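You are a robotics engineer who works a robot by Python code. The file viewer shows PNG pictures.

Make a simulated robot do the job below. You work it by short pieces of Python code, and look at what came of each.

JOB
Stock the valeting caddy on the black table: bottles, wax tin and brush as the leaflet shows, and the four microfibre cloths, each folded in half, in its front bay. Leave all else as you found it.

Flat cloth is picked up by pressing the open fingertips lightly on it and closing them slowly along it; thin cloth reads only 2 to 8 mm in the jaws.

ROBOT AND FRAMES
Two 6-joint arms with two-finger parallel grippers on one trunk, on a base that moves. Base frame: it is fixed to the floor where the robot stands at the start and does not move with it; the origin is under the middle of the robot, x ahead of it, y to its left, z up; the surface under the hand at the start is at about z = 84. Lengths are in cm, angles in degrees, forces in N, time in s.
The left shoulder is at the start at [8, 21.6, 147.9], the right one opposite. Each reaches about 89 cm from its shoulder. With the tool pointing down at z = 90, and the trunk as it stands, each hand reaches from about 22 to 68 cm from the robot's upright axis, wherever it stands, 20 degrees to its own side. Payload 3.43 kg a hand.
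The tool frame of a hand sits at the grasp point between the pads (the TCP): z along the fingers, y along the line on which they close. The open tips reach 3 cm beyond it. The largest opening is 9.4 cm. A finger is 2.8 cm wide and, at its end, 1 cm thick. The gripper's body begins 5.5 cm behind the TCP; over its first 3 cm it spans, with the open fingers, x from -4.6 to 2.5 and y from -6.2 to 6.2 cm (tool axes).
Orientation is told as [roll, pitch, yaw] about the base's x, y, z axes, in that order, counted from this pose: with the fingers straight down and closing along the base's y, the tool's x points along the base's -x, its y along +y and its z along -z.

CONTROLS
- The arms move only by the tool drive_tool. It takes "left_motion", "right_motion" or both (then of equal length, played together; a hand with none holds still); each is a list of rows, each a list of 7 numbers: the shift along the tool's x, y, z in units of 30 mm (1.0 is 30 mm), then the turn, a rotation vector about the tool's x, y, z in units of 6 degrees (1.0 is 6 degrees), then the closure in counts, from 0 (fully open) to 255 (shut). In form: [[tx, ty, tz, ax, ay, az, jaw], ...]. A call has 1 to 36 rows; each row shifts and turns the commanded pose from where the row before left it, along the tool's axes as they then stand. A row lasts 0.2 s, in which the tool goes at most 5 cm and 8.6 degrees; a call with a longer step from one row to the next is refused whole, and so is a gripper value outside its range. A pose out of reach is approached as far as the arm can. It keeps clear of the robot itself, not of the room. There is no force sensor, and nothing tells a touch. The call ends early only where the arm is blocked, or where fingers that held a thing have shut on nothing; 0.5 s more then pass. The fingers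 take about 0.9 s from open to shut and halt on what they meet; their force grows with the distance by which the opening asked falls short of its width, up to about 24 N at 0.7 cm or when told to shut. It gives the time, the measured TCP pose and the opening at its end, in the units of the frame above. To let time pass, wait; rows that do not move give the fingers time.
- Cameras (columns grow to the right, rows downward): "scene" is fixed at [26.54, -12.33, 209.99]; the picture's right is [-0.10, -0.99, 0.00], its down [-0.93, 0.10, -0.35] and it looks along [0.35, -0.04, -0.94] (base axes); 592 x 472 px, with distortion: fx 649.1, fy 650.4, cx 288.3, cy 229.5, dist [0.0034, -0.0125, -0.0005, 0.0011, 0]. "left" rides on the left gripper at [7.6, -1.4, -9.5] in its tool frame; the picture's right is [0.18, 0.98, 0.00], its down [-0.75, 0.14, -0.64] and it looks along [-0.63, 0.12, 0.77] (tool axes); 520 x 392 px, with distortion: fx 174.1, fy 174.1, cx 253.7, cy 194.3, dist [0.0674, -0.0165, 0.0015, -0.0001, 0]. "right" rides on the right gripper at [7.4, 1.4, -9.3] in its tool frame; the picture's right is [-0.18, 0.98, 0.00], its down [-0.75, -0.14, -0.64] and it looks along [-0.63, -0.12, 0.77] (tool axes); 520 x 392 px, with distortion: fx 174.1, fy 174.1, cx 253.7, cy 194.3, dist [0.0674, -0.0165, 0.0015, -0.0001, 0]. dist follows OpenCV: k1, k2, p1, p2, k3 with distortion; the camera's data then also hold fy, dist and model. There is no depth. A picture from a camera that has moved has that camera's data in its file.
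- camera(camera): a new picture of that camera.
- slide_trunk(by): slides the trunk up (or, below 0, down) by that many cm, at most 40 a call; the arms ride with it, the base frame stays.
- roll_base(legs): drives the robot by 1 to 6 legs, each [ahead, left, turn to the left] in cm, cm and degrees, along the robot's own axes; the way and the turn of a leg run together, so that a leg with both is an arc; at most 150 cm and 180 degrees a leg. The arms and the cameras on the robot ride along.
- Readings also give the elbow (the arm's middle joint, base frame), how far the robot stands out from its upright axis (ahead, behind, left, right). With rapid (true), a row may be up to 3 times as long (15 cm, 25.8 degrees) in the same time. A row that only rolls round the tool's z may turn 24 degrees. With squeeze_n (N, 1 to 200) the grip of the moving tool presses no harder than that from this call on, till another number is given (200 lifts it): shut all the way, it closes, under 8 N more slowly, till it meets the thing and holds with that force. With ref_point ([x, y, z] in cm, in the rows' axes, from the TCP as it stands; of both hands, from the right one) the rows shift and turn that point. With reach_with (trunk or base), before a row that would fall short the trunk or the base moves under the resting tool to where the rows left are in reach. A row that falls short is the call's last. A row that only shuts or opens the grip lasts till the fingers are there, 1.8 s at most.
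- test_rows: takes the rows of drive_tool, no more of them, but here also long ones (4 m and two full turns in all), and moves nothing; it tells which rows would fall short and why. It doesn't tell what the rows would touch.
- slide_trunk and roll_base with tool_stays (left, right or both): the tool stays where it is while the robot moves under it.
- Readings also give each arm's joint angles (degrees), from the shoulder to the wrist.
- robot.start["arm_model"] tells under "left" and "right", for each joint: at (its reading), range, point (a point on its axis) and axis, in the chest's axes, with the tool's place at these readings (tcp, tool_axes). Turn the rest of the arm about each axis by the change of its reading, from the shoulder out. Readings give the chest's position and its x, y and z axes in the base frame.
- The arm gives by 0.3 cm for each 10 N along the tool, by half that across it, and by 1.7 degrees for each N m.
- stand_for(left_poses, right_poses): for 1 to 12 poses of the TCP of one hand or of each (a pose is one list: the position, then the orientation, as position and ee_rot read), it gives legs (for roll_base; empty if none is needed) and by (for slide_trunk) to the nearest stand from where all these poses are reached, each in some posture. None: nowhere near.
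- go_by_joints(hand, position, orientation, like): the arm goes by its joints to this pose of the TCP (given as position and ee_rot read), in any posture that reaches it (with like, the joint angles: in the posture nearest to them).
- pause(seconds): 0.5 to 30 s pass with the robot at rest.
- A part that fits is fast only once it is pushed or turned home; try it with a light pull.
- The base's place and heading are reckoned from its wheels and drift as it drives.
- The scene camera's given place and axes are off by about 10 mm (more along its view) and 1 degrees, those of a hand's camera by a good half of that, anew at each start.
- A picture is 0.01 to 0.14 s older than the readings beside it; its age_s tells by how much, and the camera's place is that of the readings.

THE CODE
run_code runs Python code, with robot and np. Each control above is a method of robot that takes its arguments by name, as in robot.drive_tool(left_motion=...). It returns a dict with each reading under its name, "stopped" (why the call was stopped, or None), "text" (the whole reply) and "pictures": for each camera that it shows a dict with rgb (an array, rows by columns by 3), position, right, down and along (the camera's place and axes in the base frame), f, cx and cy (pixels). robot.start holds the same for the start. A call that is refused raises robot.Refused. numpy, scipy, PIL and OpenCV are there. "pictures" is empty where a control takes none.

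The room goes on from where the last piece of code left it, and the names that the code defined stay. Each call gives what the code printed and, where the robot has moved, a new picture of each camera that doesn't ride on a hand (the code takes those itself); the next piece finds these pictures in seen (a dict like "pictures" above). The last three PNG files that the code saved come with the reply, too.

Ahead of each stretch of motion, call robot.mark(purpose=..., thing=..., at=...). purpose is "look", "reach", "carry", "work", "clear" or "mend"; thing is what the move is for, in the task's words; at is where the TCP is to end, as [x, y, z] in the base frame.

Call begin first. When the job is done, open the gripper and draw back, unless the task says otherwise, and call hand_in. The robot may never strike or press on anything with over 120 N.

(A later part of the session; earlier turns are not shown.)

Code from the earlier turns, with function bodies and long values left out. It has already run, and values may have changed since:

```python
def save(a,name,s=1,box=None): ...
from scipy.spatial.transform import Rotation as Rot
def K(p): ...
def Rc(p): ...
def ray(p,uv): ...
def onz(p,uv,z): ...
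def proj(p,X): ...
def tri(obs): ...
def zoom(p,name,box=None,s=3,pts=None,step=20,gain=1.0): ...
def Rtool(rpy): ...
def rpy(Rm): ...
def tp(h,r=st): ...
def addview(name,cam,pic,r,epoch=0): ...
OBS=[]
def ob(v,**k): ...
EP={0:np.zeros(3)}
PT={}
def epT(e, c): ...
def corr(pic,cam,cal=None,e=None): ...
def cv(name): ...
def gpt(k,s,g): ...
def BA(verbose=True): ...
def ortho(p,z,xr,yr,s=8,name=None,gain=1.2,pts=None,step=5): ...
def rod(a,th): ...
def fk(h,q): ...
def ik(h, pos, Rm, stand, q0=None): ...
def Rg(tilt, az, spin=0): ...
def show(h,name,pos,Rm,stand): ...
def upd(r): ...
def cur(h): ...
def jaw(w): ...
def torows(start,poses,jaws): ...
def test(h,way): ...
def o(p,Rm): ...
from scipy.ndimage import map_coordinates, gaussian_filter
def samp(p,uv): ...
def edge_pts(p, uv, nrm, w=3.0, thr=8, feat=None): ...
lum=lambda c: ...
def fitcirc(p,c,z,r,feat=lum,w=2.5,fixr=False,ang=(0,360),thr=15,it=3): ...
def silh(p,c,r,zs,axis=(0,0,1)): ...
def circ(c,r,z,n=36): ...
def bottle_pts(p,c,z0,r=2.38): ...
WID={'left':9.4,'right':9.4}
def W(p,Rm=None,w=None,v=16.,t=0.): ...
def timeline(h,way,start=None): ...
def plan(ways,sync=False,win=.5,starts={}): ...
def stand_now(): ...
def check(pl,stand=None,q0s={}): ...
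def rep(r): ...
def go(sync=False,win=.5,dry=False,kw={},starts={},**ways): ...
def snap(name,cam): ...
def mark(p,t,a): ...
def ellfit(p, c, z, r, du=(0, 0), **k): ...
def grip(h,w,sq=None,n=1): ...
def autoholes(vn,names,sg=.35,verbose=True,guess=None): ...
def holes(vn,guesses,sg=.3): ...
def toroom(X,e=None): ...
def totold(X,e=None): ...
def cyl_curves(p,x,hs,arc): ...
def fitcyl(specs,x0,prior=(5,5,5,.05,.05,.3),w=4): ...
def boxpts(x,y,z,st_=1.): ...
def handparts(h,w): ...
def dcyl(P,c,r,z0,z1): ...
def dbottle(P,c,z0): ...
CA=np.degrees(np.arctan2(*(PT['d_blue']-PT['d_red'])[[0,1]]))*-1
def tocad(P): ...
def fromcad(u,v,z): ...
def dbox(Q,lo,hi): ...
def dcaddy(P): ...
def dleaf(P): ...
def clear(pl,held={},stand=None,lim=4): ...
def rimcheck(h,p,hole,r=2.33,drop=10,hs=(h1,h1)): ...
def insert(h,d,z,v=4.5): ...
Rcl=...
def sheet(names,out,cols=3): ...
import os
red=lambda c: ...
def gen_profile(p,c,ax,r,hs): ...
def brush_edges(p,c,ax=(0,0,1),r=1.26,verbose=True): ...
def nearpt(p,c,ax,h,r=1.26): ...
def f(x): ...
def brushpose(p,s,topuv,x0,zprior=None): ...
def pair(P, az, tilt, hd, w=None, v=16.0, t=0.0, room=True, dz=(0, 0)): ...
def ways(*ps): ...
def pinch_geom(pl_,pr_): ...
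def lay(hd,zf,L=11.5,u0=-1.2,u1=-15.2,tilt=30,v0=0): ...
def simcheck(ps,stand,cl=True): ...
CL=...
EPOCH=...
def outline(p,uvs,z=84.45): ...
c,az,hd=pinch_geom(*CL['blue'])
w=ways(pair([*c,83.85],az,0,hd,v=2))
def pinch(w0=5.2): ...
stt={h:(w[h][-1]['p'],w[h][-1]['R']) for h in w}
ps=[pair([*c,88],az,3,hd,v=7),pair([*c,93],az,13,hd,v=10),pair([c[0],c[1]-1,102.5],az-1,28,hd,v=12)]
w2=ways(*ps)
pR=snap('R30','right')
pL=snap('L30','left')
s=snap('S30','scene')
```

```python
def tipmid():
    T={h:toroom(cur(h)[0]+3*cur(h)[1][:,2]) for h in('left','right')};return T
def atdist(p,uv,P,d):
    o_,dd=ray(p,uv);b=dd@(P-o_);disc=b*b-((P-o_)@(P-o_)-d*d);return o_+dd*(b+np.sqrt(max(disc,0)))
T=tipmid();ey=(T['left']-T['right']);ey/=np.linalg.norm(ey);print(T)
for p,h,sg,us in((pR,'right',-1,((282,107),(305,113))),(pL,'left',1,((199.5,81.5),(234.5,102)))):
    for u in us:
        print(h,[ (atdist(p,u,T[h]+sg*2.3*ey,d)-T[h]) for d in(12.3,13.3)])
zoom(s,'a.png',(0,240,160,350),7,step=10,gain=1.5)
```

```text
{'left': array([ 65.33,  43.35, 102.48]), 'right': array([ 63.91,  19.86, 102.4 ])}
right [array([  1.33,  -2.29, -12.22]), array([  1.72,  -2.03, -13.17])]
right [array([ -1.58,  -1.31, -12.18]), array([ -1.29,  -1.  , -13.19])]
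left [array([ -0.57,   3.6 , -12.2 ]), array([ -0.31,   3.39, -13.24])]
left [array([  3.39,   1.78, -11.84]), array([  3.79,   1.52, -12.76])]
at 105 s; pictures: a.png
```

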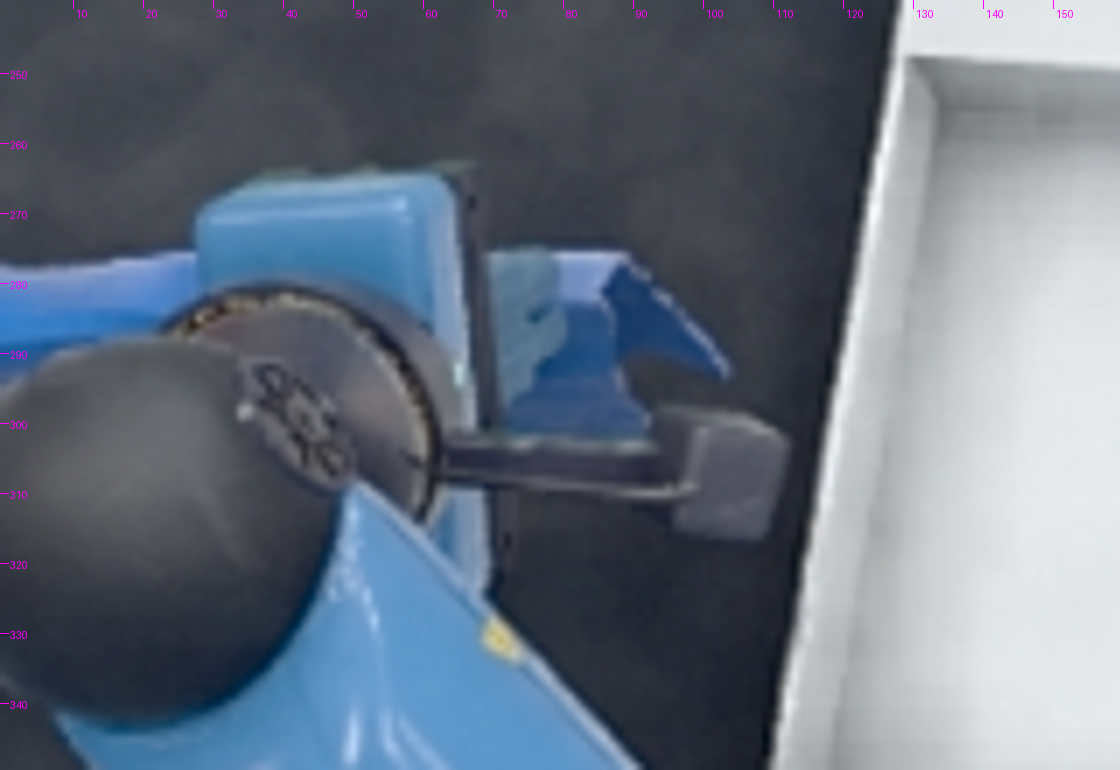

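```python
print('corner',tri([(s,(103.8,293.5)),(pR,(282,107))]),T['right'])
X,e=tri([(cv('R26'),(147,74.3)),(cv('R0'),(481,179.3)),(cv('L0'),(236.5,219.5))]);print('floor corner',tocad(X),e)
ZF=84.8;LH=12.7
ps=[pair(fromcad(-7,26,104.3),az-4,28,hd,v=14),pair(fromcad(-4.6,1.5,104.3),CA,28,hd,v=18),pair(fromcad(-4.2,0,ZF+LH+3.0),CA,28,hd,v=9),pair(fromcad(-1.0,0,ZF+LH+.7),CA,28,hd,v=6)]
w2=ways(*ps);pl=plan(w2,True);check(pl);clear(pl,lim=3)
mark('carry','blue cloth',pair(fromcad(-15.8,0,ZF+1.1),CA,28,hd)['right']['p'])
r=go(sync=True,**w2)
pR=snap('R31','right');pL=snap('L31','left');s=snap('S31','scene')
zoom(pR,'a.png',(60,0,460,260),3,gain=1.3);zoom(pL,'b.png',(60,0,460,260),3,gain=1.3)
```

```text
corner (array([65.44, 17.67, 89.69]), [array([-0.2,  0. ]), array([-0.1, -0.3])]) [ 63.91  19.86 102.4 ]
floor corner [[-0.37 17.4  85.28]] [array([-0.6, -1. ]), array([-0.2, -0.4]), array([0.4, 0.4])]
left 19 rows; err 0.01 margin 9@0 maxdq 4 minelbowangle 81 low elbow [ 29.  39. 104.] q end [-30.  33.  81.  -9. -87. -72.]
right 19 rows; err 0.00 margin 6@9 maxdq 5 minelbowangle 103 low elbow [ 28.  -9. 104.] q end [  9.  16. 107.  -1. -96. -89.]
left near: 
right near: 
hands 14.3@8
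left 19 rows; err 0.01 margin 9@0 maxdq 4 minelbowangle 81 low elbow [ 29.  39. 104.] q end [-30.  33.  81.  -9. -87. -72.]
right 19 rows; err 0.00 margin 6@9 maxdq 5 minelbowangle 103 low elbow [ 28.  -9. 104.] q end [  9.  16. 107.  -1. -96. -89.]
t 109.5 stopped None base [7.76, 15.15, -0.1] chest [7.71, 14.94, 138.01]
  left [71.12, 7.66, 100.73] [28.2, 0.4, -100.5] grip 0.24
  right [66.5, -15.43, 100.72] [-27.9, -0.3, 79.1] grip 0.24
at 110 s; pictures: scene, a.png, b.png
```

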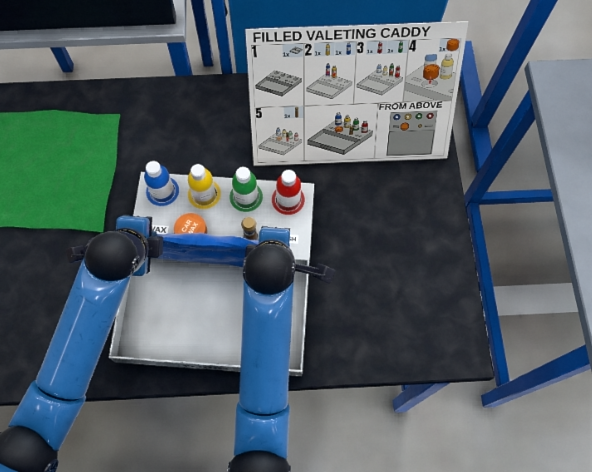

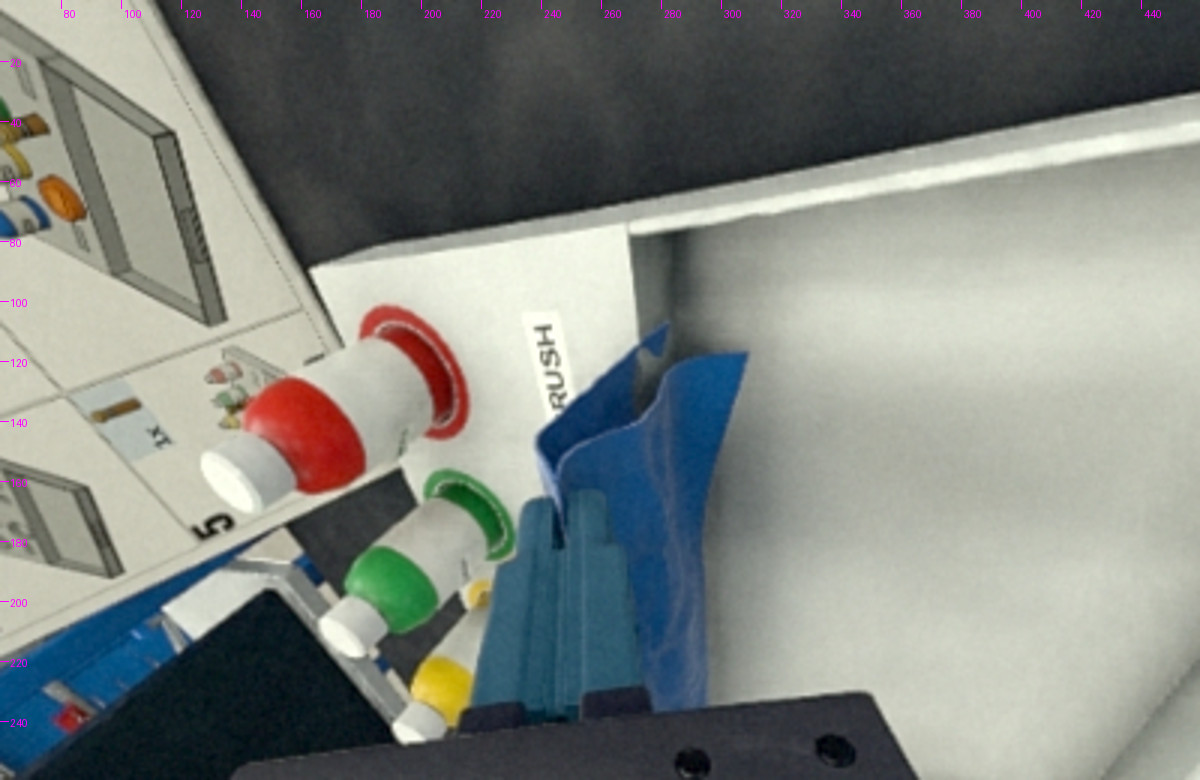

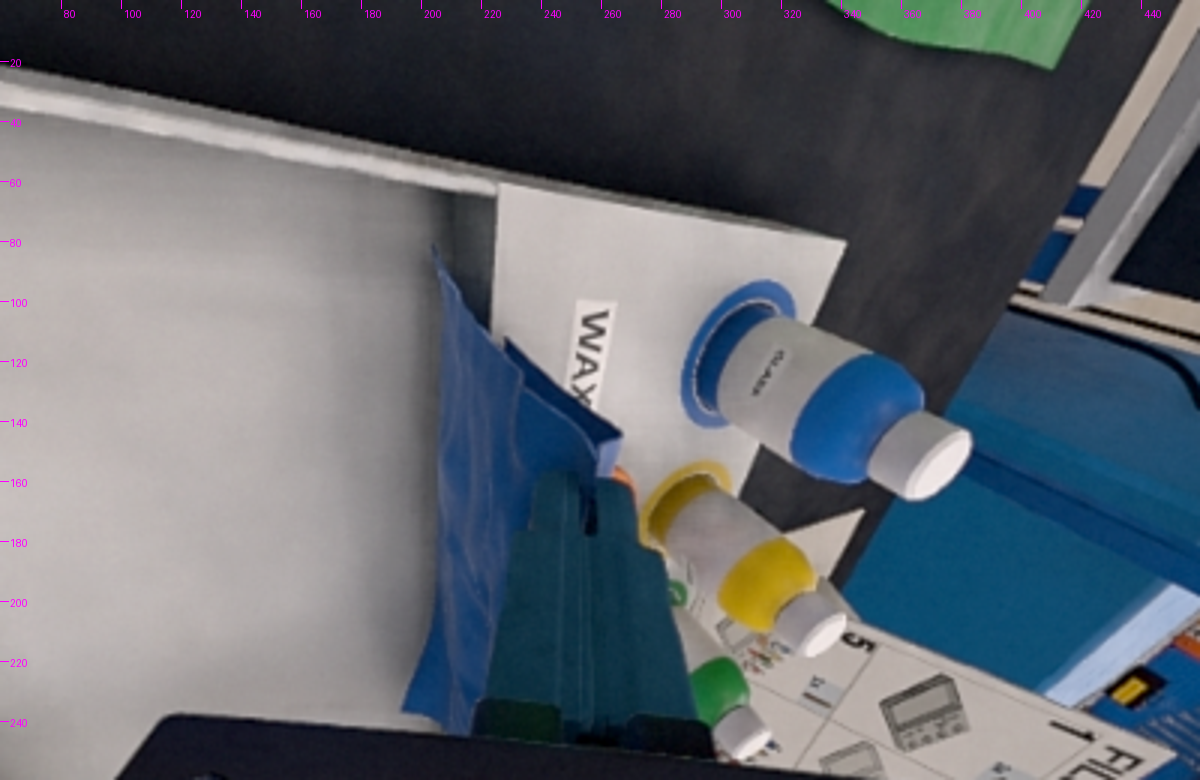

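```python
ZF=85.1
ps=[pair(fromcad(-3.4,0,97.3),CA,28,hd,v=6),pair(fromcad(-9,0,93.2),CA,28,hd,v=7),pair(fromcad(-15.6,0,ZF+1.3),CA,28,hd,v=7)]
w2=ways(*ps);pl=plan(w2,True);check(pl);clear(pl,lim=3)
r=go(sync=True,**w2)
pR=snap('R32','right');pL=snap('L32','left');s=snap('S32','scene')
zoom(pR,'a.png',(0,0,460,280),2.8,gain=1.3);zoom(pL,'b.png',(60,0,520,280),2.8,gain=1.3);zoom(s,'c.png',(90,220,330,390),5)
```

```text
left 17 rows; err 0.01 margin 27@3 maxdq 2 minelbowangle 82 low elbow [ 22.  32. 103.] q end [-37.   7.  98. -13. -80. -64.]
right 17 rows; err 0.01 margin 19@1 maxdq 2 minelbowangle 108 low elbow [ 16.  -7. 102.] q end [  9. -12. 118.  -1. -78. -88.]
left near: fing-caddy 1.1@16, fing-table 1.6@16
right near: fing-caddy 1.1@16, fing-table 1.6@16
hands 14.3@0
left 17 rows; err 0.01 margin 27@3 maxdq 2 minelbowangle 82 low elbow [ 22.  32. 103.] q end [-37.   7.  98. -13. -80. -64.]
right 17 rows; err 0.01 margin 19@1 maxdq 2 minelbowangle 108 low elbow [ 16.  -7. 102.] q end [  9. -12. 118.  -1. -78. -88.]
t 113.5 stopped None base [7.76, 15.15, -0.1] chest [7.71, 14.94, 138.01]
  left [56.74, 10.33, 88.99] [28.2, -0.1, -101.0] grip 0.24
  right [52.38, -12.75, 89.01] [-28.0, 0.2, 79.1] grip 0.24
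at 113 s; pictures: scene, a.png, b.png, c.png
```

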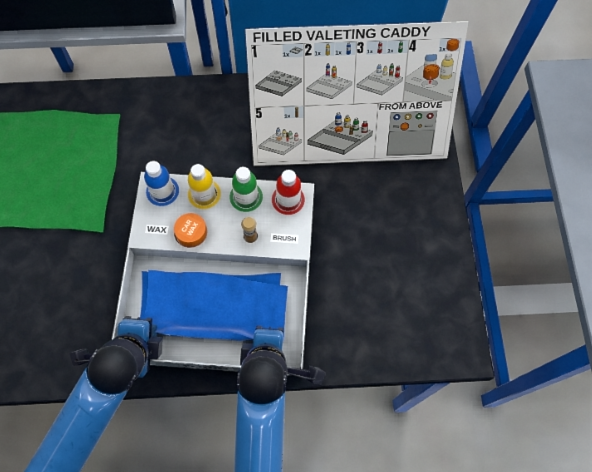

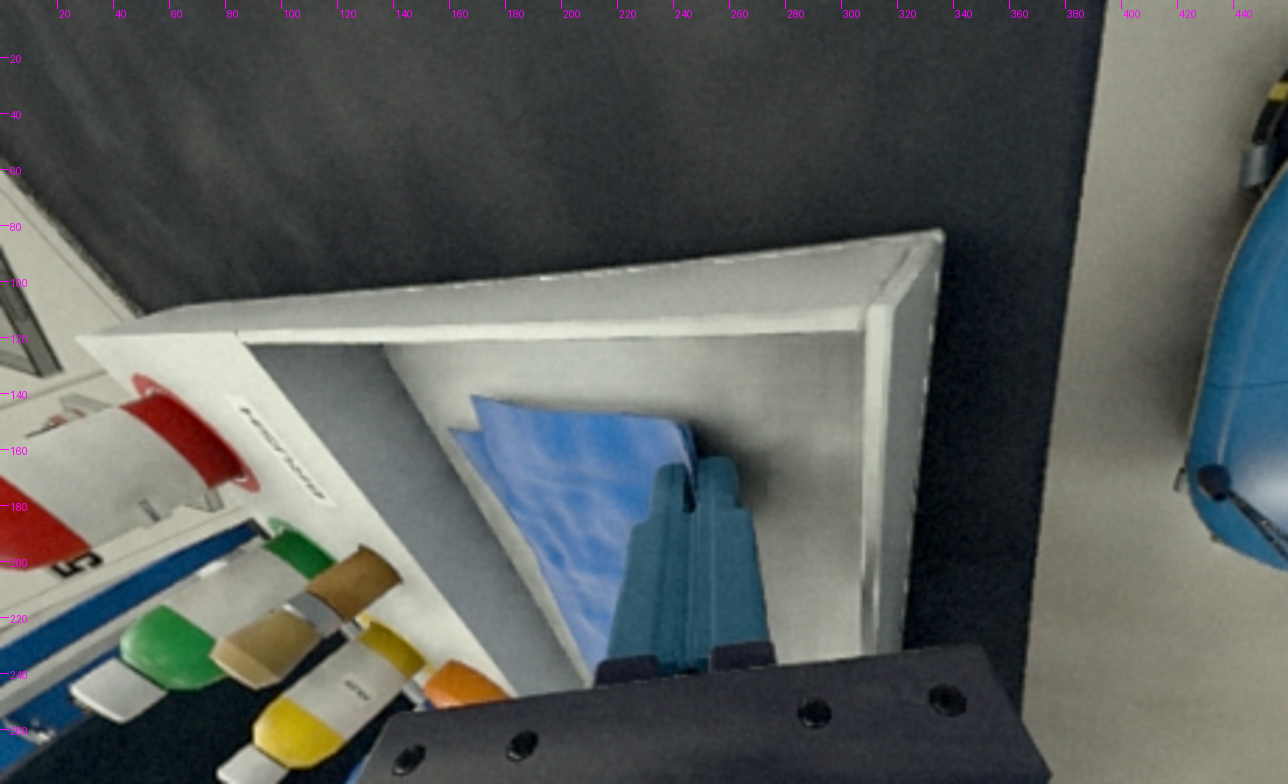

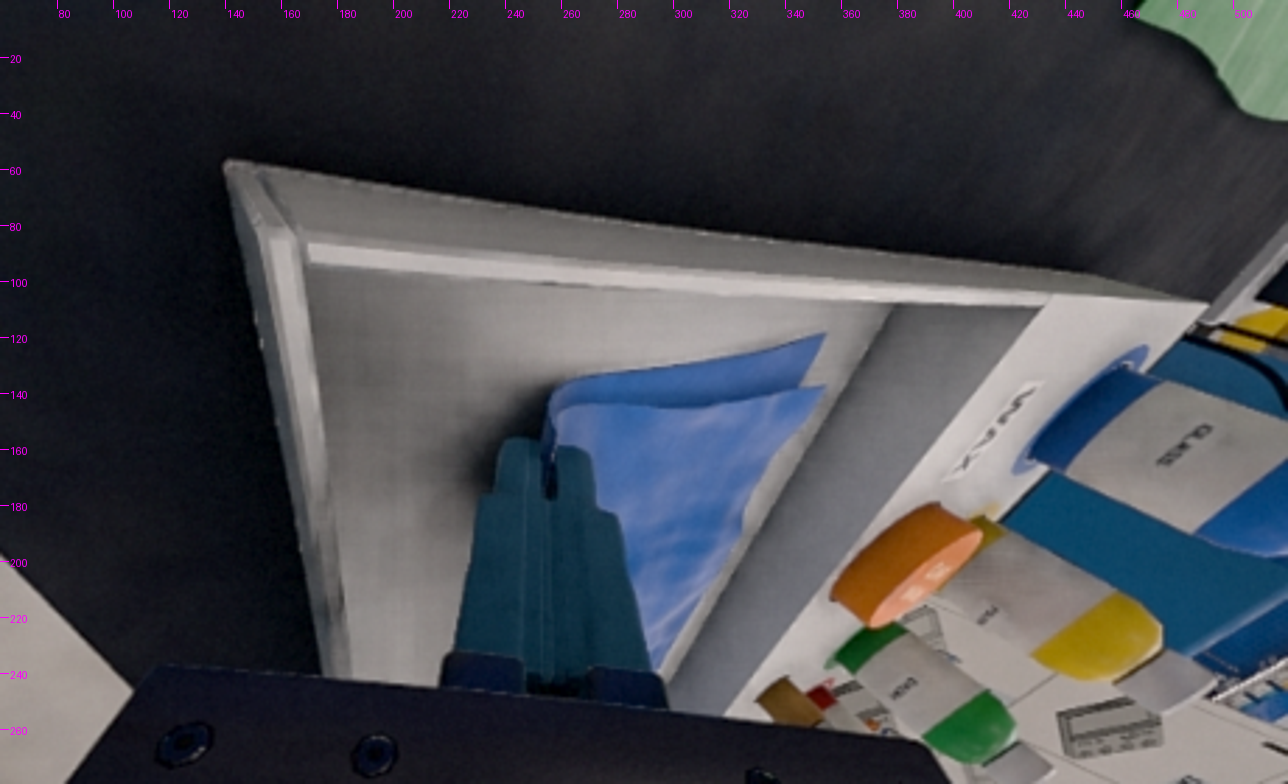

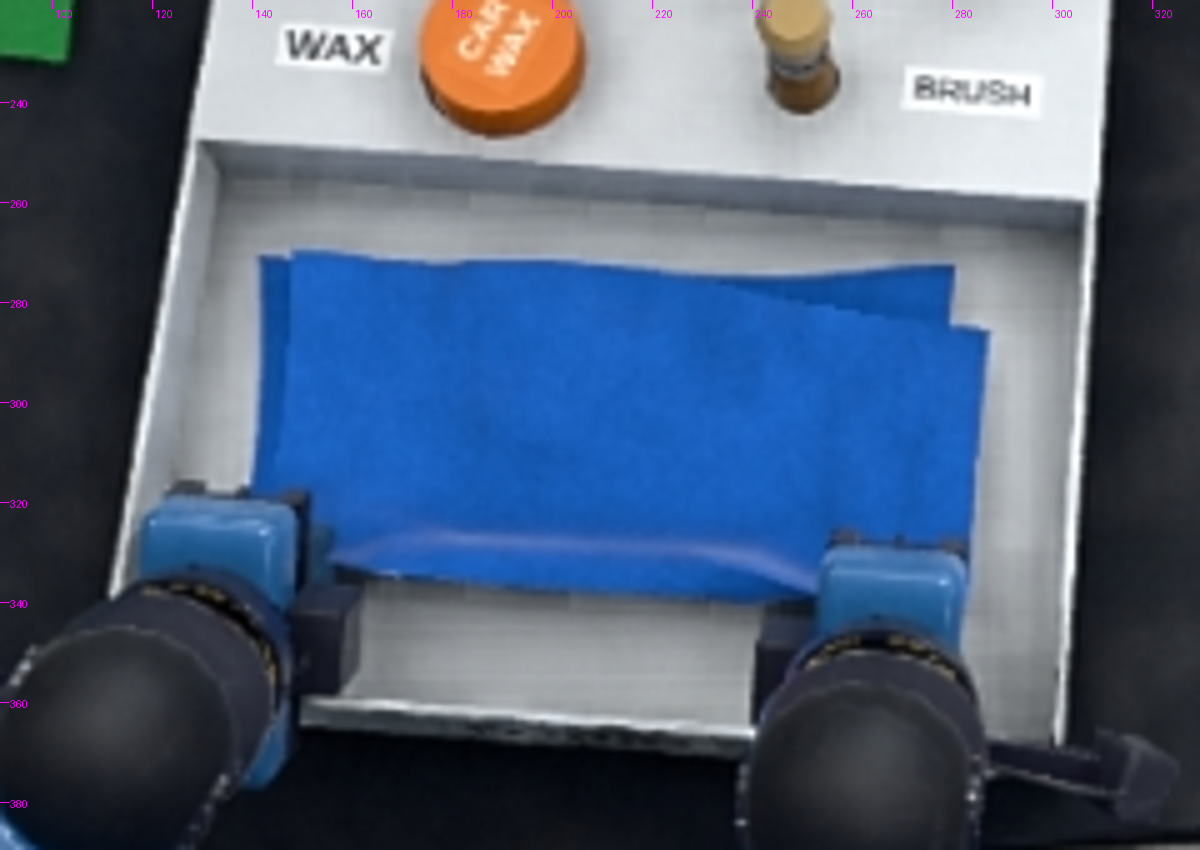

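```python
def leave(nextc,nstand,ztip=99,dry=False):
    # open, slide off along the fingers, and go to where the hands will be over the next cloth once the base has driven
    T=tipmid();P=(T['left']+T['right'])/2;hd0=np.linalg.norm(T['left']-T['right'])/2;tz=Rcl('left',CA,28)[:,2]
    c2,az2,hd2=pinch_geom(*CL[nextc]);s0=np.array(stand_now());s0[:2]=toroom([s0[0],s0[1],0])[:2];dh=nstand[2]-s0[2]
    Rz=Rot.from_euler('z',-dh,degrees=True).as_matrix()[:2,:2];q=s0[:2]+Rz@(c2-np.array(nstand[:2]))
    ps=[pair(P-4*tz,CA,28,hd0,2.0,v=7),pair(P-9*tz+[0,0,2],CA,26,hd0,3.2,v=14),pair([*q,ztip],az2-dh,16,hd2,5.2,v=22)]
    w=ways(*ps);pl=plan(w,True);check(pl);clear(pl,lim=2.5)
    d=np.array(nstand[:2])-s0[:2];Rb_=Rot.from_euler('z',-s0[2],degrees=True).as_matrix()[:2,:2];d=Rb_@d
    return w,[[float(d[0]),float(d[1]),float(dh)]],q
mark('clear','blue cloth',cur('right')[0]-9*cur('right')[1][:,2])
r=grip(['left','right'],2.0)
w2,legs,q=leave('yellow',(9,48,0));print(legs,q)
r=go(sync=True,**w2)
s=snap('S33','scene');zoom(s,'c.png',(90,220,330,390),5)
```

```text
t 114.2 stopped None base [7.76, 15.15, -0.1] chest [7.7, 14.94, 138.01]
  left [56.76, 10.32, 88.96] [28.1, -0.1, -101.0] grip 2.04
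  right [52.38, -12.76, 88.98] [-28.0, 0.2, 79.1] grip 2.04
left 17 rows; err 0.01 margin 4@16 maxdq 7 minelbowangle 98 low elbow [ 22.  32. 102.] q end [  12.   21.  106.    5. -111. -103.]
right 17 rows; err 0.01 margin 4@11 maxdq 8 minelbowangle 91 low elbow [ 15.  -7. 102.] q end [ -34.   30.   91.  -10. -108.  -56.]
left near: fing-caddy 0.9@2, fing-table 1.4@0
right near: fing-caddy 0.9@0, fing-table 1.4@0
hands 14.3@0
[[0.9825359157158041, 33.28730991288122, 0.3323117948863778]] [64.68 32.69]
left 17 rows; err 0.01 margin 4@16 maxdq 7 minelbowangle 98 low elbow [ 22.  32. 102.] q end [  12.   21.  106.    5. -111. -103.]
right 17 rows; err 0.01 margin 4@11 maxdq 8 minelbowangle 91 low elbow [ 15.  -7. 102.] q end [ -34.   30.   91.  -10. -108.  -56.]
t 118.0 stopped None base [7.76, 15.15, -0.1] chest [7.7, 14.95, 138.01]
  left [64.36, 45.01, 101.87] [16.2, 0.0, -93.8] grip 5.24
  right [62.79, 21.01, 101.97] [-16.0, 0.1, 86.4] grip 5.16
at 118 s; pictures: scene, c.png
```

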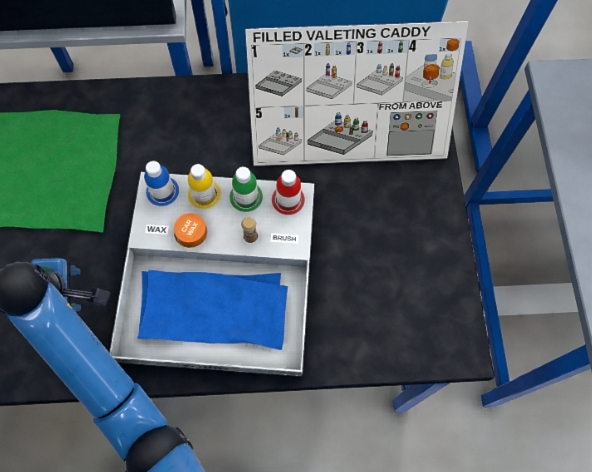

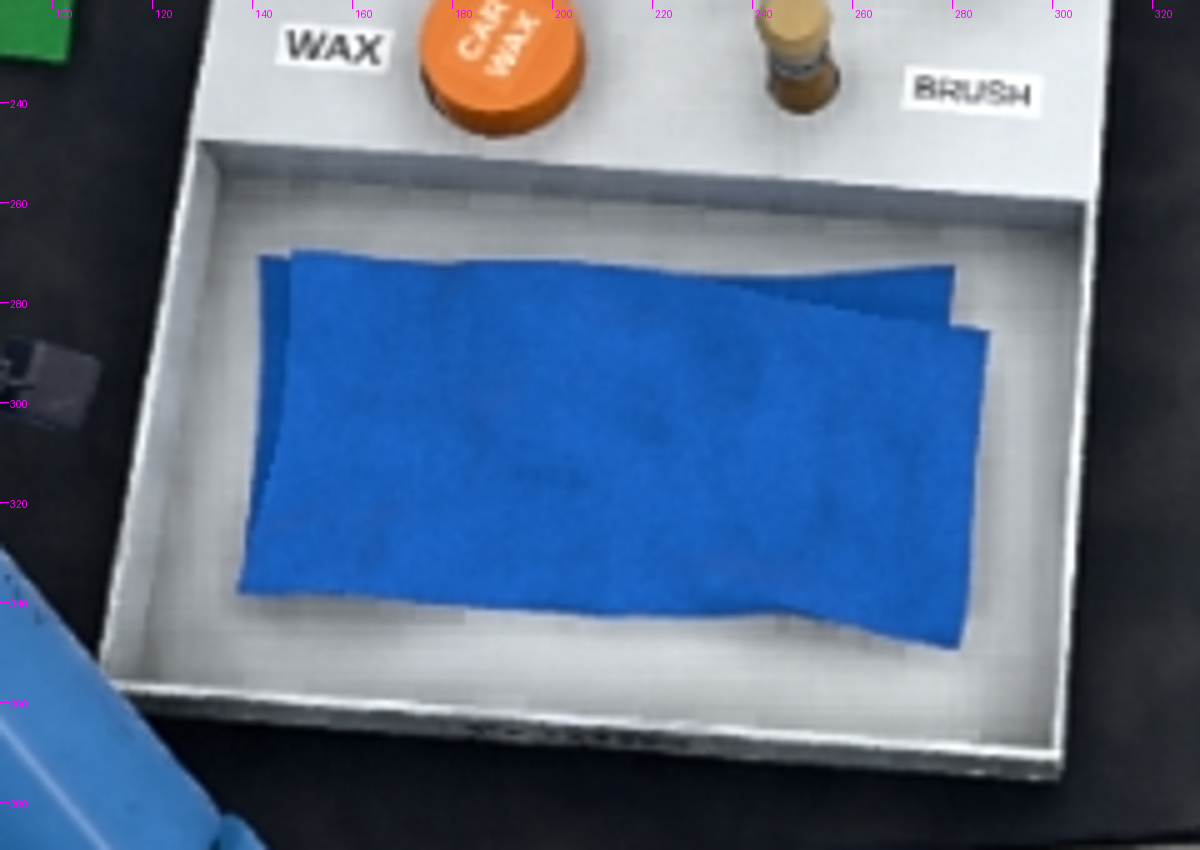

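```python
def drive(legs):
    global EPOCH
    r=upd(robot.roll_base(legs=legs));rep(r)
    EP[EPOCH+1]=EP[EPOCH].copy();EPOCH+=1;return r
def known(p,names):
    ks=[k for k in names if (PT[k]-p['position'])@p['along']>.45*np.linalg.norm(PT[k]-p['position'])]
    uv=proj(p,[PT[k] for k in ks]);return {k:u for k,u in zip(ks,uv) if 0<u[0]<520 and 0<u[1]<260}
mark('reach','yellow cloth',[*CL['yellow'][1],87.2])
r=drive([[1,33.3,0]])
pR=snap('R34','right');pL=snap('L34','left')
kp=['t_gnear','t_gfar','t_g3','t_g4','t_y1','t_y2','t_y3','t_r1','t_r2','t_r3','t_r4','d_nl','d_frontl','d_fl']
for p,n in((pR,'a.png'),(pL,'b.png')):
    k=known(p,kp);print(k);zoom(p,n,(0,0,520,280),2.6,pts=list(k.values()),gain=1.3)
```

```text
t 121.0 stopped None base [8.94, 48.13, -0.5] chest [9.05, 48.3, 138.01]
  left [65.73, 78.27, 101.86] [16.2, 0.0, -93.9] grip 5.24
  right [64.15, 54.24, 101.95] [-16.0, 0.1, 86.3] grip 5.16
{'t_g3': array([156.34,  91.91]), 't_g4': array([34.98, 97.3 ]), 't_y1': array([399.04, 101.97]), 't_y2': array([193.67, 114.72]), 't_y3': array([231.49, 224.27]), 't_r1': array([170.97, 119.93]), 't_r2': array([ 67.8 , 134.12]), 't_r3': array([144.66, 219.95]), 't_r4': array([223.72, 224.65])}
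{'t_g3': array([283.86, 229.39]), 't_g4': array([357.06, 224.42]), 't_y1': array([140.77, 234.01]), 't_y2': array([270.4 , 222.73]), 't_y3': array([322.02, 102.84]), 't_r1': array([287.71, 219.5 ]), 't_r2': array([370.29, 209.29]), 't_r3': array([461.32, 107.5 ]), 't_r4': array([336.96, 100.74])}
at 121 s; pictures: scene, a.png, b.png
```

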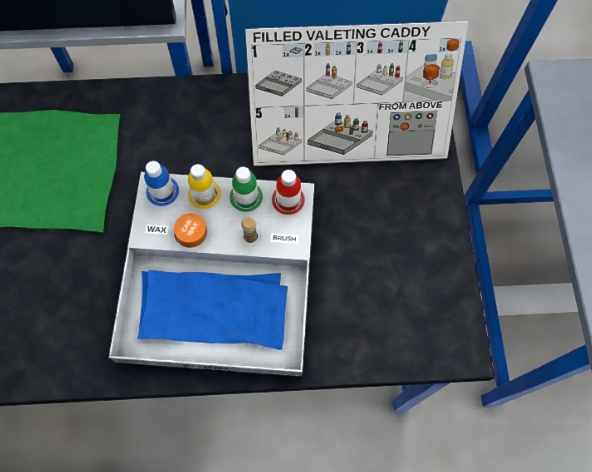

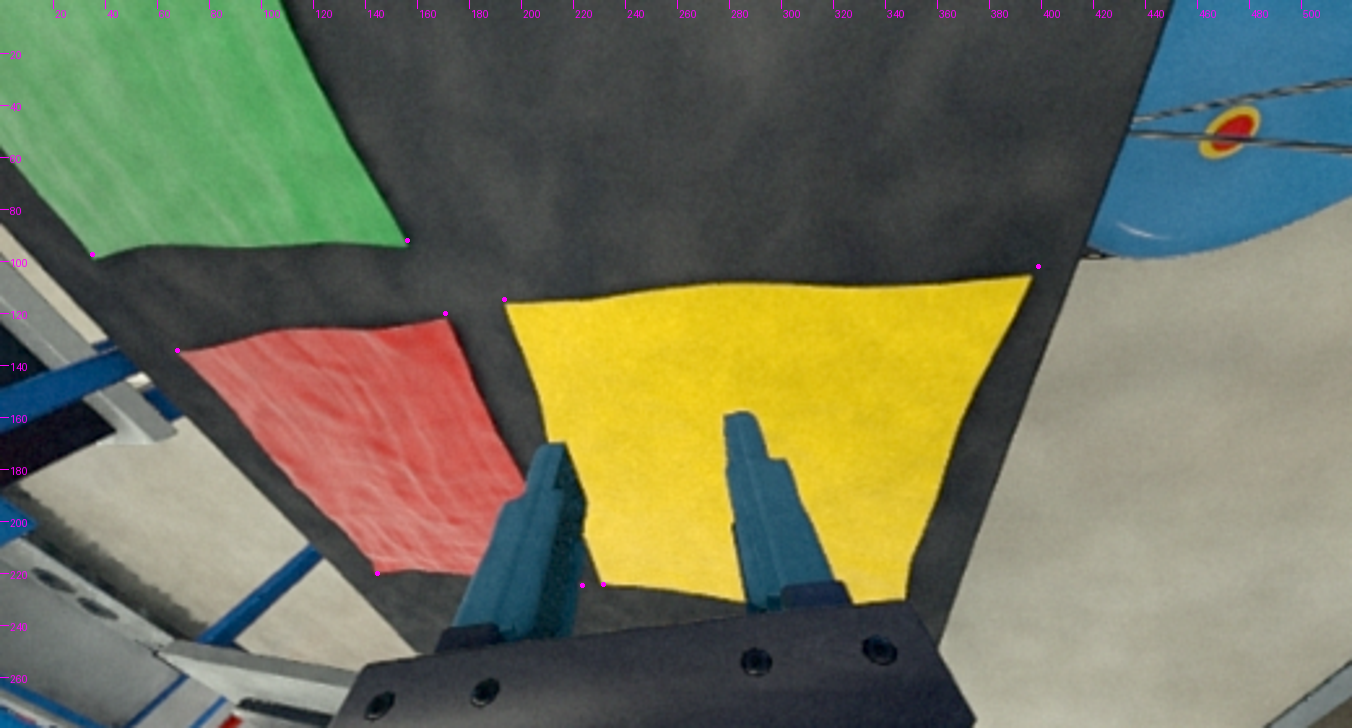

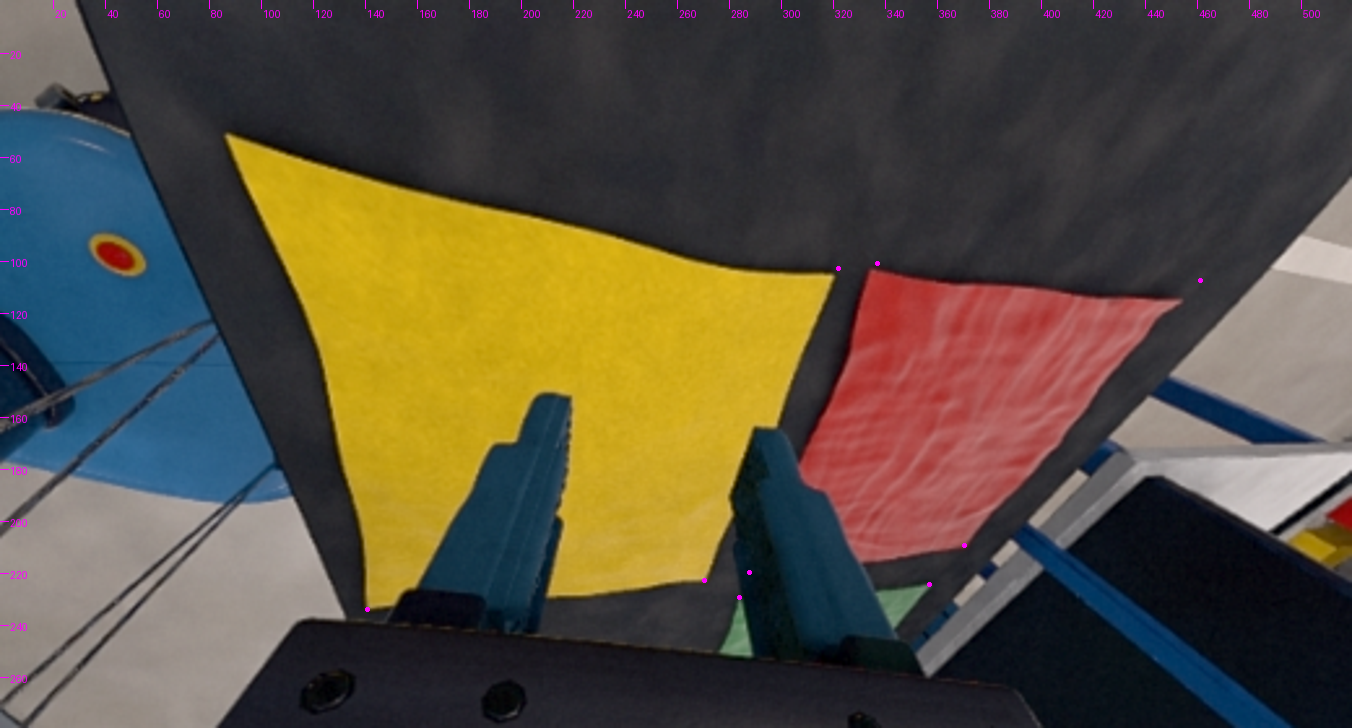

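```python
ob('R34',t_g3=(156.3,93.5,.7),t_g4=(35,98.7,1),t_y1=(396.3,104.7,.7),t_y2=(193.2,115.5,.6),t_y3=(231.3,224,.7),t_y4=(347.7,229.7,.7),t_r1=(171,121.7,.6),t_r2=(67.5,134.3,1),t_r3=(144,219,1))
ob('L34',t_y4=(85.7,50.3,.7),t_y3=(320,105,.6),t_y1=(140.3,233.5,.7),t_y2=(270.3,222,.7),t_r4=(334,102.5,.6),t_r3=(454.3,114,1),t_r2=(370.5,209,1),t_g4=(357,223.5,1))
BA(False);print(EP);print({k:PT[k] for k in PT if k[:3] in('t_y','t_r','t_g')})
def edge_line(p,A,B,z=84.3,n=30,lo=.03,hi=.97,w=7):
    # cloth edge between corners A and B as seen in p (dark table outside)
    s_=np.linspace(lo,hi,n);X=np.array([[*(A[:2]+(B[:2]-A[:2])*k),z] for k in s_]);d=(B-A)[:2];d=d/np.linalg.norm(d);nr=np.array([-d[1],d[0],0])
    ts=np.arange(-2,2.01,.04);out=[]
    for x in X:
        c_=samp(p,proj(p,x+ts[:,None]*nr));sat=c_.max(1);g=np.abs(np.gradient(gaussian_filter(sat,2.5)));i=g.argmax();out.append(x+ts[i]*nr)
    return np.array(out)
def midpoint(p,N,F,N2,F2,inset=2.4):
    # N,F: near and far corner of this side; N2,F2 those of the other side
    e=edge_line(p,N,F);P=np.vstack([[*N[:2],84.3],e,[*F[:2],84.3]]);P=np.c_[gaussian_filter(P[:,0],0),P[:,1]]
    L_=np.r_[0,np.cumsum(np.linalg.norm(np.diff(P,axis=0),axis=1))];m=np.array([np.interp(L_[-1]/2,L_,P[:,k]) for k in(0,1)])
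    en=edge_line(p,N,N2,n=8,lo=.035,hi=.14).mean(0);ef=edge_line(p,F,F2,n=8,lo=.035,hi=.14).mean(0)
    ax=((N2+F2)/2-(N+F)/2)[:2];ax/=np.linalg.norm(ax);u=np.array([ax[1],-ax[0]]);u*=np.sign(u[0])
    q=m+inset*ax;q2=q+u*(((en+ef)[:2]/2-q)@u)
    print('side %.1f'%L_[-1],'edge mid',m,'by edge',q,'by strip',q2);return (q+q2)/2,np.vstack([e,en,ef])
pR=cv('R34');pL=cv('L34')
def corners(p,uvs): return [onz(p,u,84.3) for u in uvs]
N,F=corners(pR,[(396.3,104.7),(193.2,115.5)]);N2,F2=corners(pL,[(85.7,50.3),(320,105)]);print(N,F,N2,F2)
qr,er=midpoint(pR,N,F,N2,F2);ql,el=midpoint(pL,N2,F2,N,F)
ortho(pR,84.3,(46,88),(46,88),14,'a.png',pts=list(er)+[qr]);ortho(pL,84.3,(46,88),(46,88),14,'b.png',pts=list(el)+[ql]);sheet(['a.png','b.png'],'c.png',2);os.remove('a.png');os.remove('b.png')
```

```text
{0: array([0., 0., 0.]), 1: array([-0.26, -0.09,  0.07]), 2: array([ 0.12, -0.2 ,  0.05]), 3: array([ 0.07, -0.42,  0.17])}
{'t_gfar': array([108.7 ,  15.24,  84.15]), 't_gnear': array([80.53, 19.1 , 84.21]), 't_g3': array([83.91, 47.09, 84.13]), 't_g4': array([111.97,  43.22,  84.25]), 't_r1': array([83.95, 51.42, 84.17]), 't_r2': array([112.34,  50.54,  84.32]), 't_r3': array([113.15,  78.52,  84.58]), 't_r4': array([84.12, 79.68, 84.26]), 't_y1': array([50.69, 54.61, 84.28]), 't_y2': array([78.96, 51.22, 84.21]), 't_y3': array([81.68, 79.28, 84.32]), 't_y4': array([53.29, 82.54, 83.29])}
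[50.74 54.59 84.3 ] [78.92 51.14 84.3 ] [53.62 82.66 84.3 ] [81.66 79.28 84.3 ]
side 28.5 edge mid [64.78 52.41] by edge [65.01 54.79] by strip [65.08 54.79]
side 28.3 edge mid [67.61 80.57] by edge [67.37 78.18] by strip [67.62 78.16]
at 121 s; pictures: c.png
```

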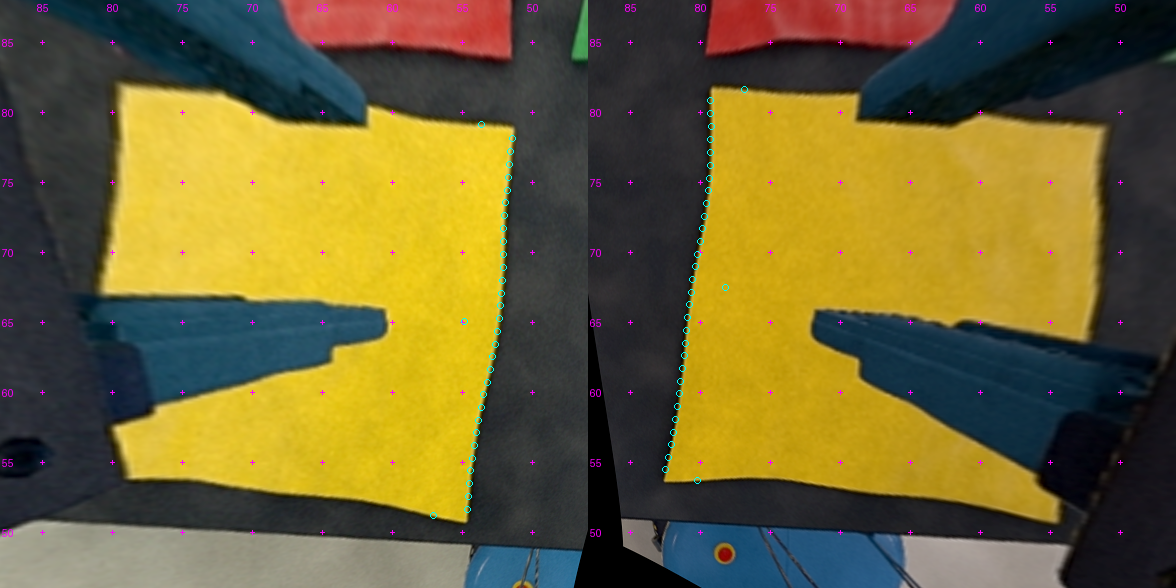

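```python
OBS[:]=[o_ for o_ in OBS if not(o_[0]=='R34' and o_[1]=='t_y4')]
CL['yellow']=(tuple(ql),tuple(qr))
def pinch(w0=5.2):
    ws=list(np.arange(w0-.4,1.5,-.4))
    rows=[[0,0,1e-3*(-1)**i,0,0,0,jaw(x)] for i,x in enumerate(ws)]+[[0,0,0,0,0,0,255.]]
    r=upd(robot.drive_tool(left_motion=rows,right_motion=rows));WID['left']=WID['right']=0;rep(r);return r
def press(name):
    global c,az,hd,stt
    c,az,hd=pinch_geom(*CL[name]);print(c,az,hd)
    w=ways(pair([*c,87.5],az,0,hd,5.2,v=14),pair([*c,85],az,0,hd,v=7),pair([*c,83.85],az,0,hd,v=2.5));pl=plan(w,True);clear(pl,lim=3)
    mark('reach',name+' cloth',w['right'][-1]['p'])
    r=go(sync=True,win=.4,**w);stt={h:(w[h][-1]['p'],w[h][-1]['R']) for h in w};print('commanded',[stt[h][0] for h in stt]);return r
r=press('yellow')
pR0=snap('R35','right');pL0=snap('L35','left')
if all(.15<r[h+'_position'][2]-86.85<.6 for h in('left','right')):
    mark('work','yellow cloth',cur('right')[0]);r=pinch()
pR=snap('R36','right');pL=snap('L36','left')
def two(a,b,name,box=(20,80,500,250),s=2.7):
    zoom(a,'t1.png',box,s,gain=1.2);zoom(b,'t2.png',box,s,gain=1.2);sheet(['t1.png','t2.png'],name,1);os.remove('t1.png');os.remove('t2.png')
two(pR0,pR,'a.png');two(pL0,pL,'b.png',(0,70,480,240))
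```

```text
[66.27 66.48] -5.974978537975033 11.754539686707995
left near: fing-table -0.4@10
right near: fing-table -0.4@10
hands 14.3@6
left 11 rows; err 0.01 margin 4@0 maxdq 7 minelbowangle 71 low elbow [ 33.  73. 105.] q end [  10.   26.   71.   -0.  -97. -106.]
right 11 rows; err 0.01 margin 7@0 maxdq 8 minelbowangle 55 low elbow [ 34.  38. 108.] q end [-31.  36.  55.   0. -90. -53.]
t 123.8 stopped None base [8.94, 48.11, -0.5] chest [8.9, 48.13, 138.01]
  left [67.59, 78.5, 87.17] [0.2, 0.0, -96.3] grip 5.08
  right [65.1, 55.13, 87.19] [-0.1, 0.1, 84.0] grip 5.16
commanded [array([67.61, 78.57, 86.85]), array([65.09, 55.19, 86.85])]
t 128.4 stopped None base [8.95, 48.12, -0.5] chest [8.91, 48.16, 138.01]
  left [67.58, 78.47, 87.16] [0.1, 0.3, -96.0] grip 0.24
  right [65.04, 55.13, 87.2] [-0.4, -0.2, 84.0] grip 0.24
at 128 s; pictures: scene, a.png, b.png
```

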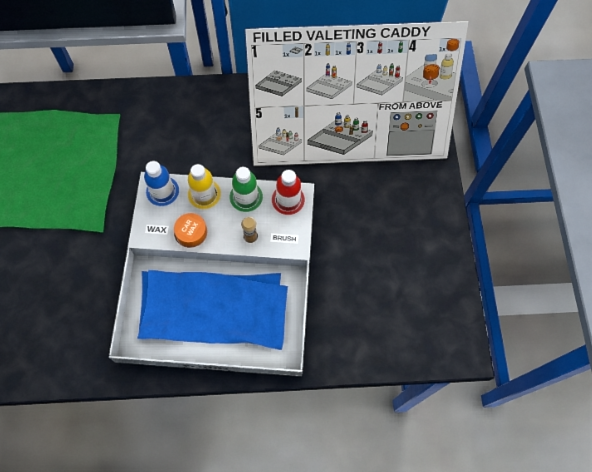

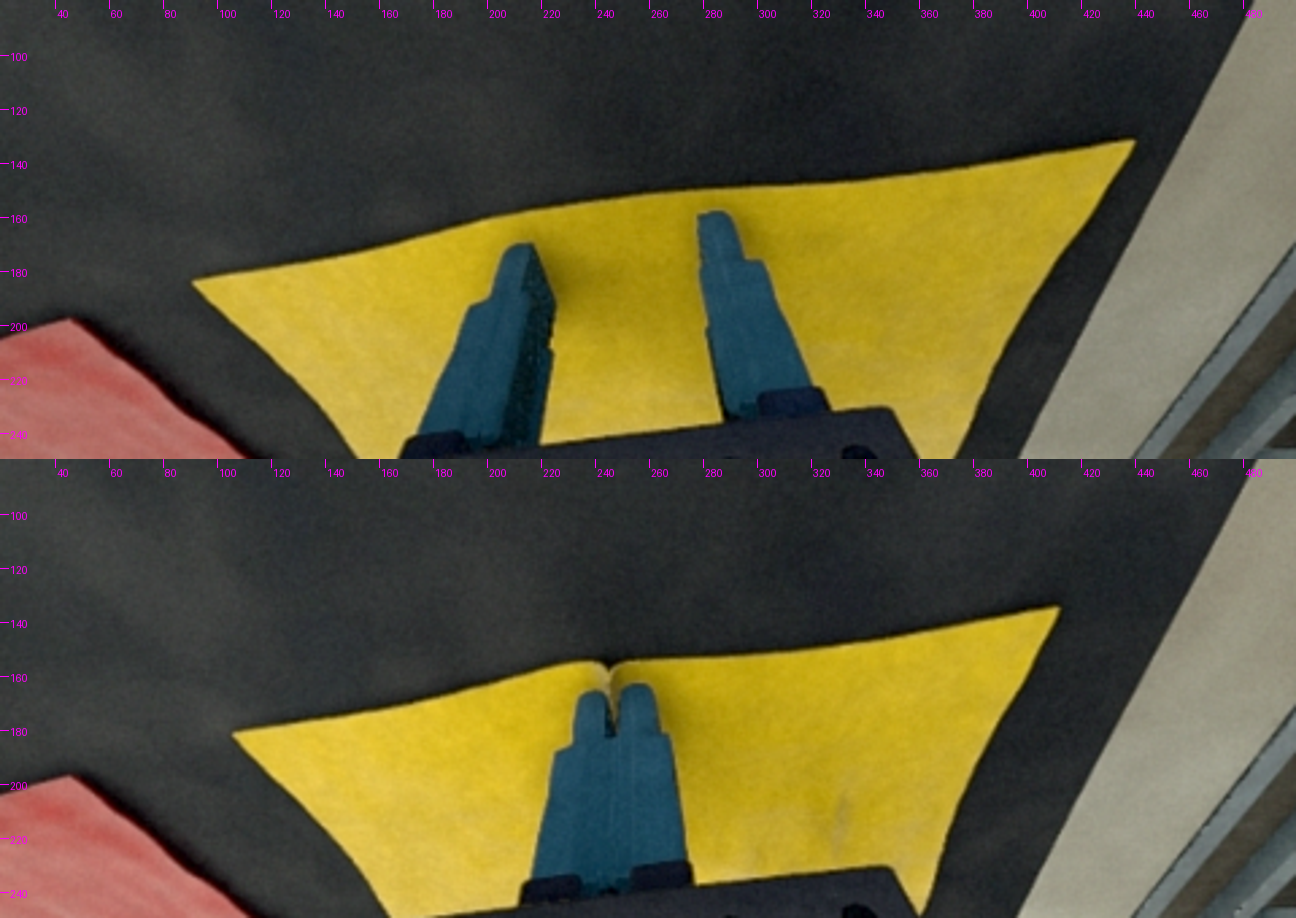

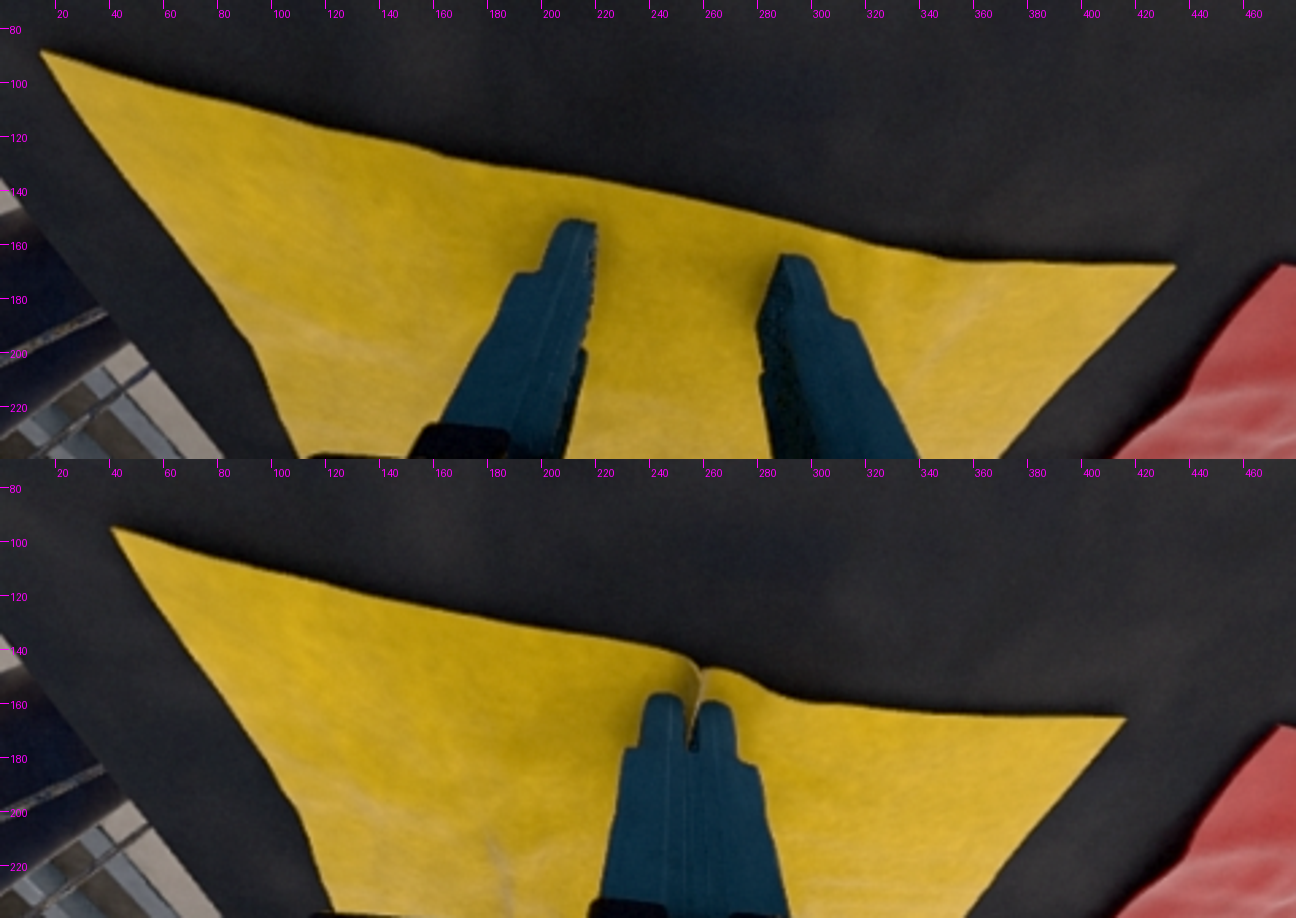

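```python
def halves(p,h,uvs):
    T=tipmid()[h];u=np.array([np.cos(np.radians(az)),np.sin(np.radians(az)),0]);return [round(float((onz(p,x,84.3)-T)@u),2) for x in uvs]
print('right',halves(pR,'right',[(412.3,133.8),(105.3,181.3)]),'left',halves(pL,'left',[(40.3,94.3),(417,165.3)]))
def lift(name,back=0):
    u=np.array([np.cos(np.radians(az)),np.sin(np.radians(az))])
    w=ways(pair([*c,88],az,3,hd,v=7),pair([*c,93],az,13,hd,v=10),pair([*(c-back*u),104.3],az,30,hd,v=12))
    pl=plan(w,True,starts=stt);clear(pl,lim=2.5)
    mark('work',name+' cloth',w['right'][-1]['p']);return go(sync=True,starts=stt,**w)
r=lift('yellow')
pR=snap('R37','right');pL=snap('L37','left');two(pR,pL,'a.png',(100,50,400,250),3)
if not r['stopped'] and min(r['left_grip_width'],r['right_grip_width'])>.1:
    mark('carry','yellow cloth',pair(fromcad(-15.6,0,86.8),CA,28,hd)['right']['p'])
    r=drive([[-1,-33.3,0]])
    pR=snap('R38','right');pL=snap('L38','left');s=snap('S38','scene')
    kp=['t_gnear','t_gfar','t_g3','t_g4','t_r1','t_r2','t_r3','t_r4','d_nl','d_frontl','d_fl']
    for p,n in((pR,'b.png'),(pL,'c.png')):
        k=known(p,kp);print(k);zoom(p,n,(0,0,520,260),2.6,pts=list(k.values()),gain=1.3)
```

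```text
right [-12.39, 12.74] left [-12.7, 12.21]
left near: fing-table -0.1@0
right near: fing-table -0.1@0
hands 14.3@0
left 13 rows; err 0.00 margin 9@12 maxdq 6 minelbowangle 71 low elbow [ 32.  73. 105.] q end [  15.   19.  116.   11. -106. -105.]
right 13 rows; err 0.00 margin 10@12 maxdq 6 minelbowangle 55 low elbow [ 33.  39. 108.] q end [ -40.   28.  101.  -22. -105.  -55.]
t 131.5 stopped None base [8.94, 48.11, -0.5] chest [9.06, 48.18, 138.01]
  left [66.1, 78.61, 106.97] [29.7, 0.2, -95.9] grip 0.24
  right [63.6, 55.25, 106.96] [-30.0, -0.2, 84.0] grip 0.24
t 134.5 stopped None base [7.47, 15.09, -0.2] chest [7.68, 14.99, 138.01]
  left [64.71, 45.46, 106.8] [30.1, -0.3, -96.3] grip 0.24
  right [62.21, 22.07, 106.93] [-30.0, 0.0, 84.0] grip 0.24
{'t_gnear': array([228.67, 106.52]), 't_gfar': array([144.56, 105.14]), 't_g3': array([252.46, 204.21]), 't_g4': array([188.34, 186.  ]), 't_r1': array([255.91, 213.99]), 't_r2': array([196.5 , 200.29]), 't_r3': array([220.62, 241.92]), 'd_nl': array([225.88,  64.26]), 'd_frontl': array([411.34,  54.45]), 'd_fl': array([152.98,  69.79])}
{'t_gnear': array([253.47, 194.4 ]), 't_gfar': array([319.35, 179.85]), 't_g3': array([283.11,  74.61]), 't_g4': array([367.99,  90.58]), 't_r1': array([289.18,  41.23]), 't_r2': array([387.62,  52.88]), 'd_nl': array([241.37, 227.78]), 'd_frontl': array([149.43, 254.19]), 'd_fl': array([286.2 , 214.18])}
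at 135 s; pictures: scene, a.png, b.png, c.png
```

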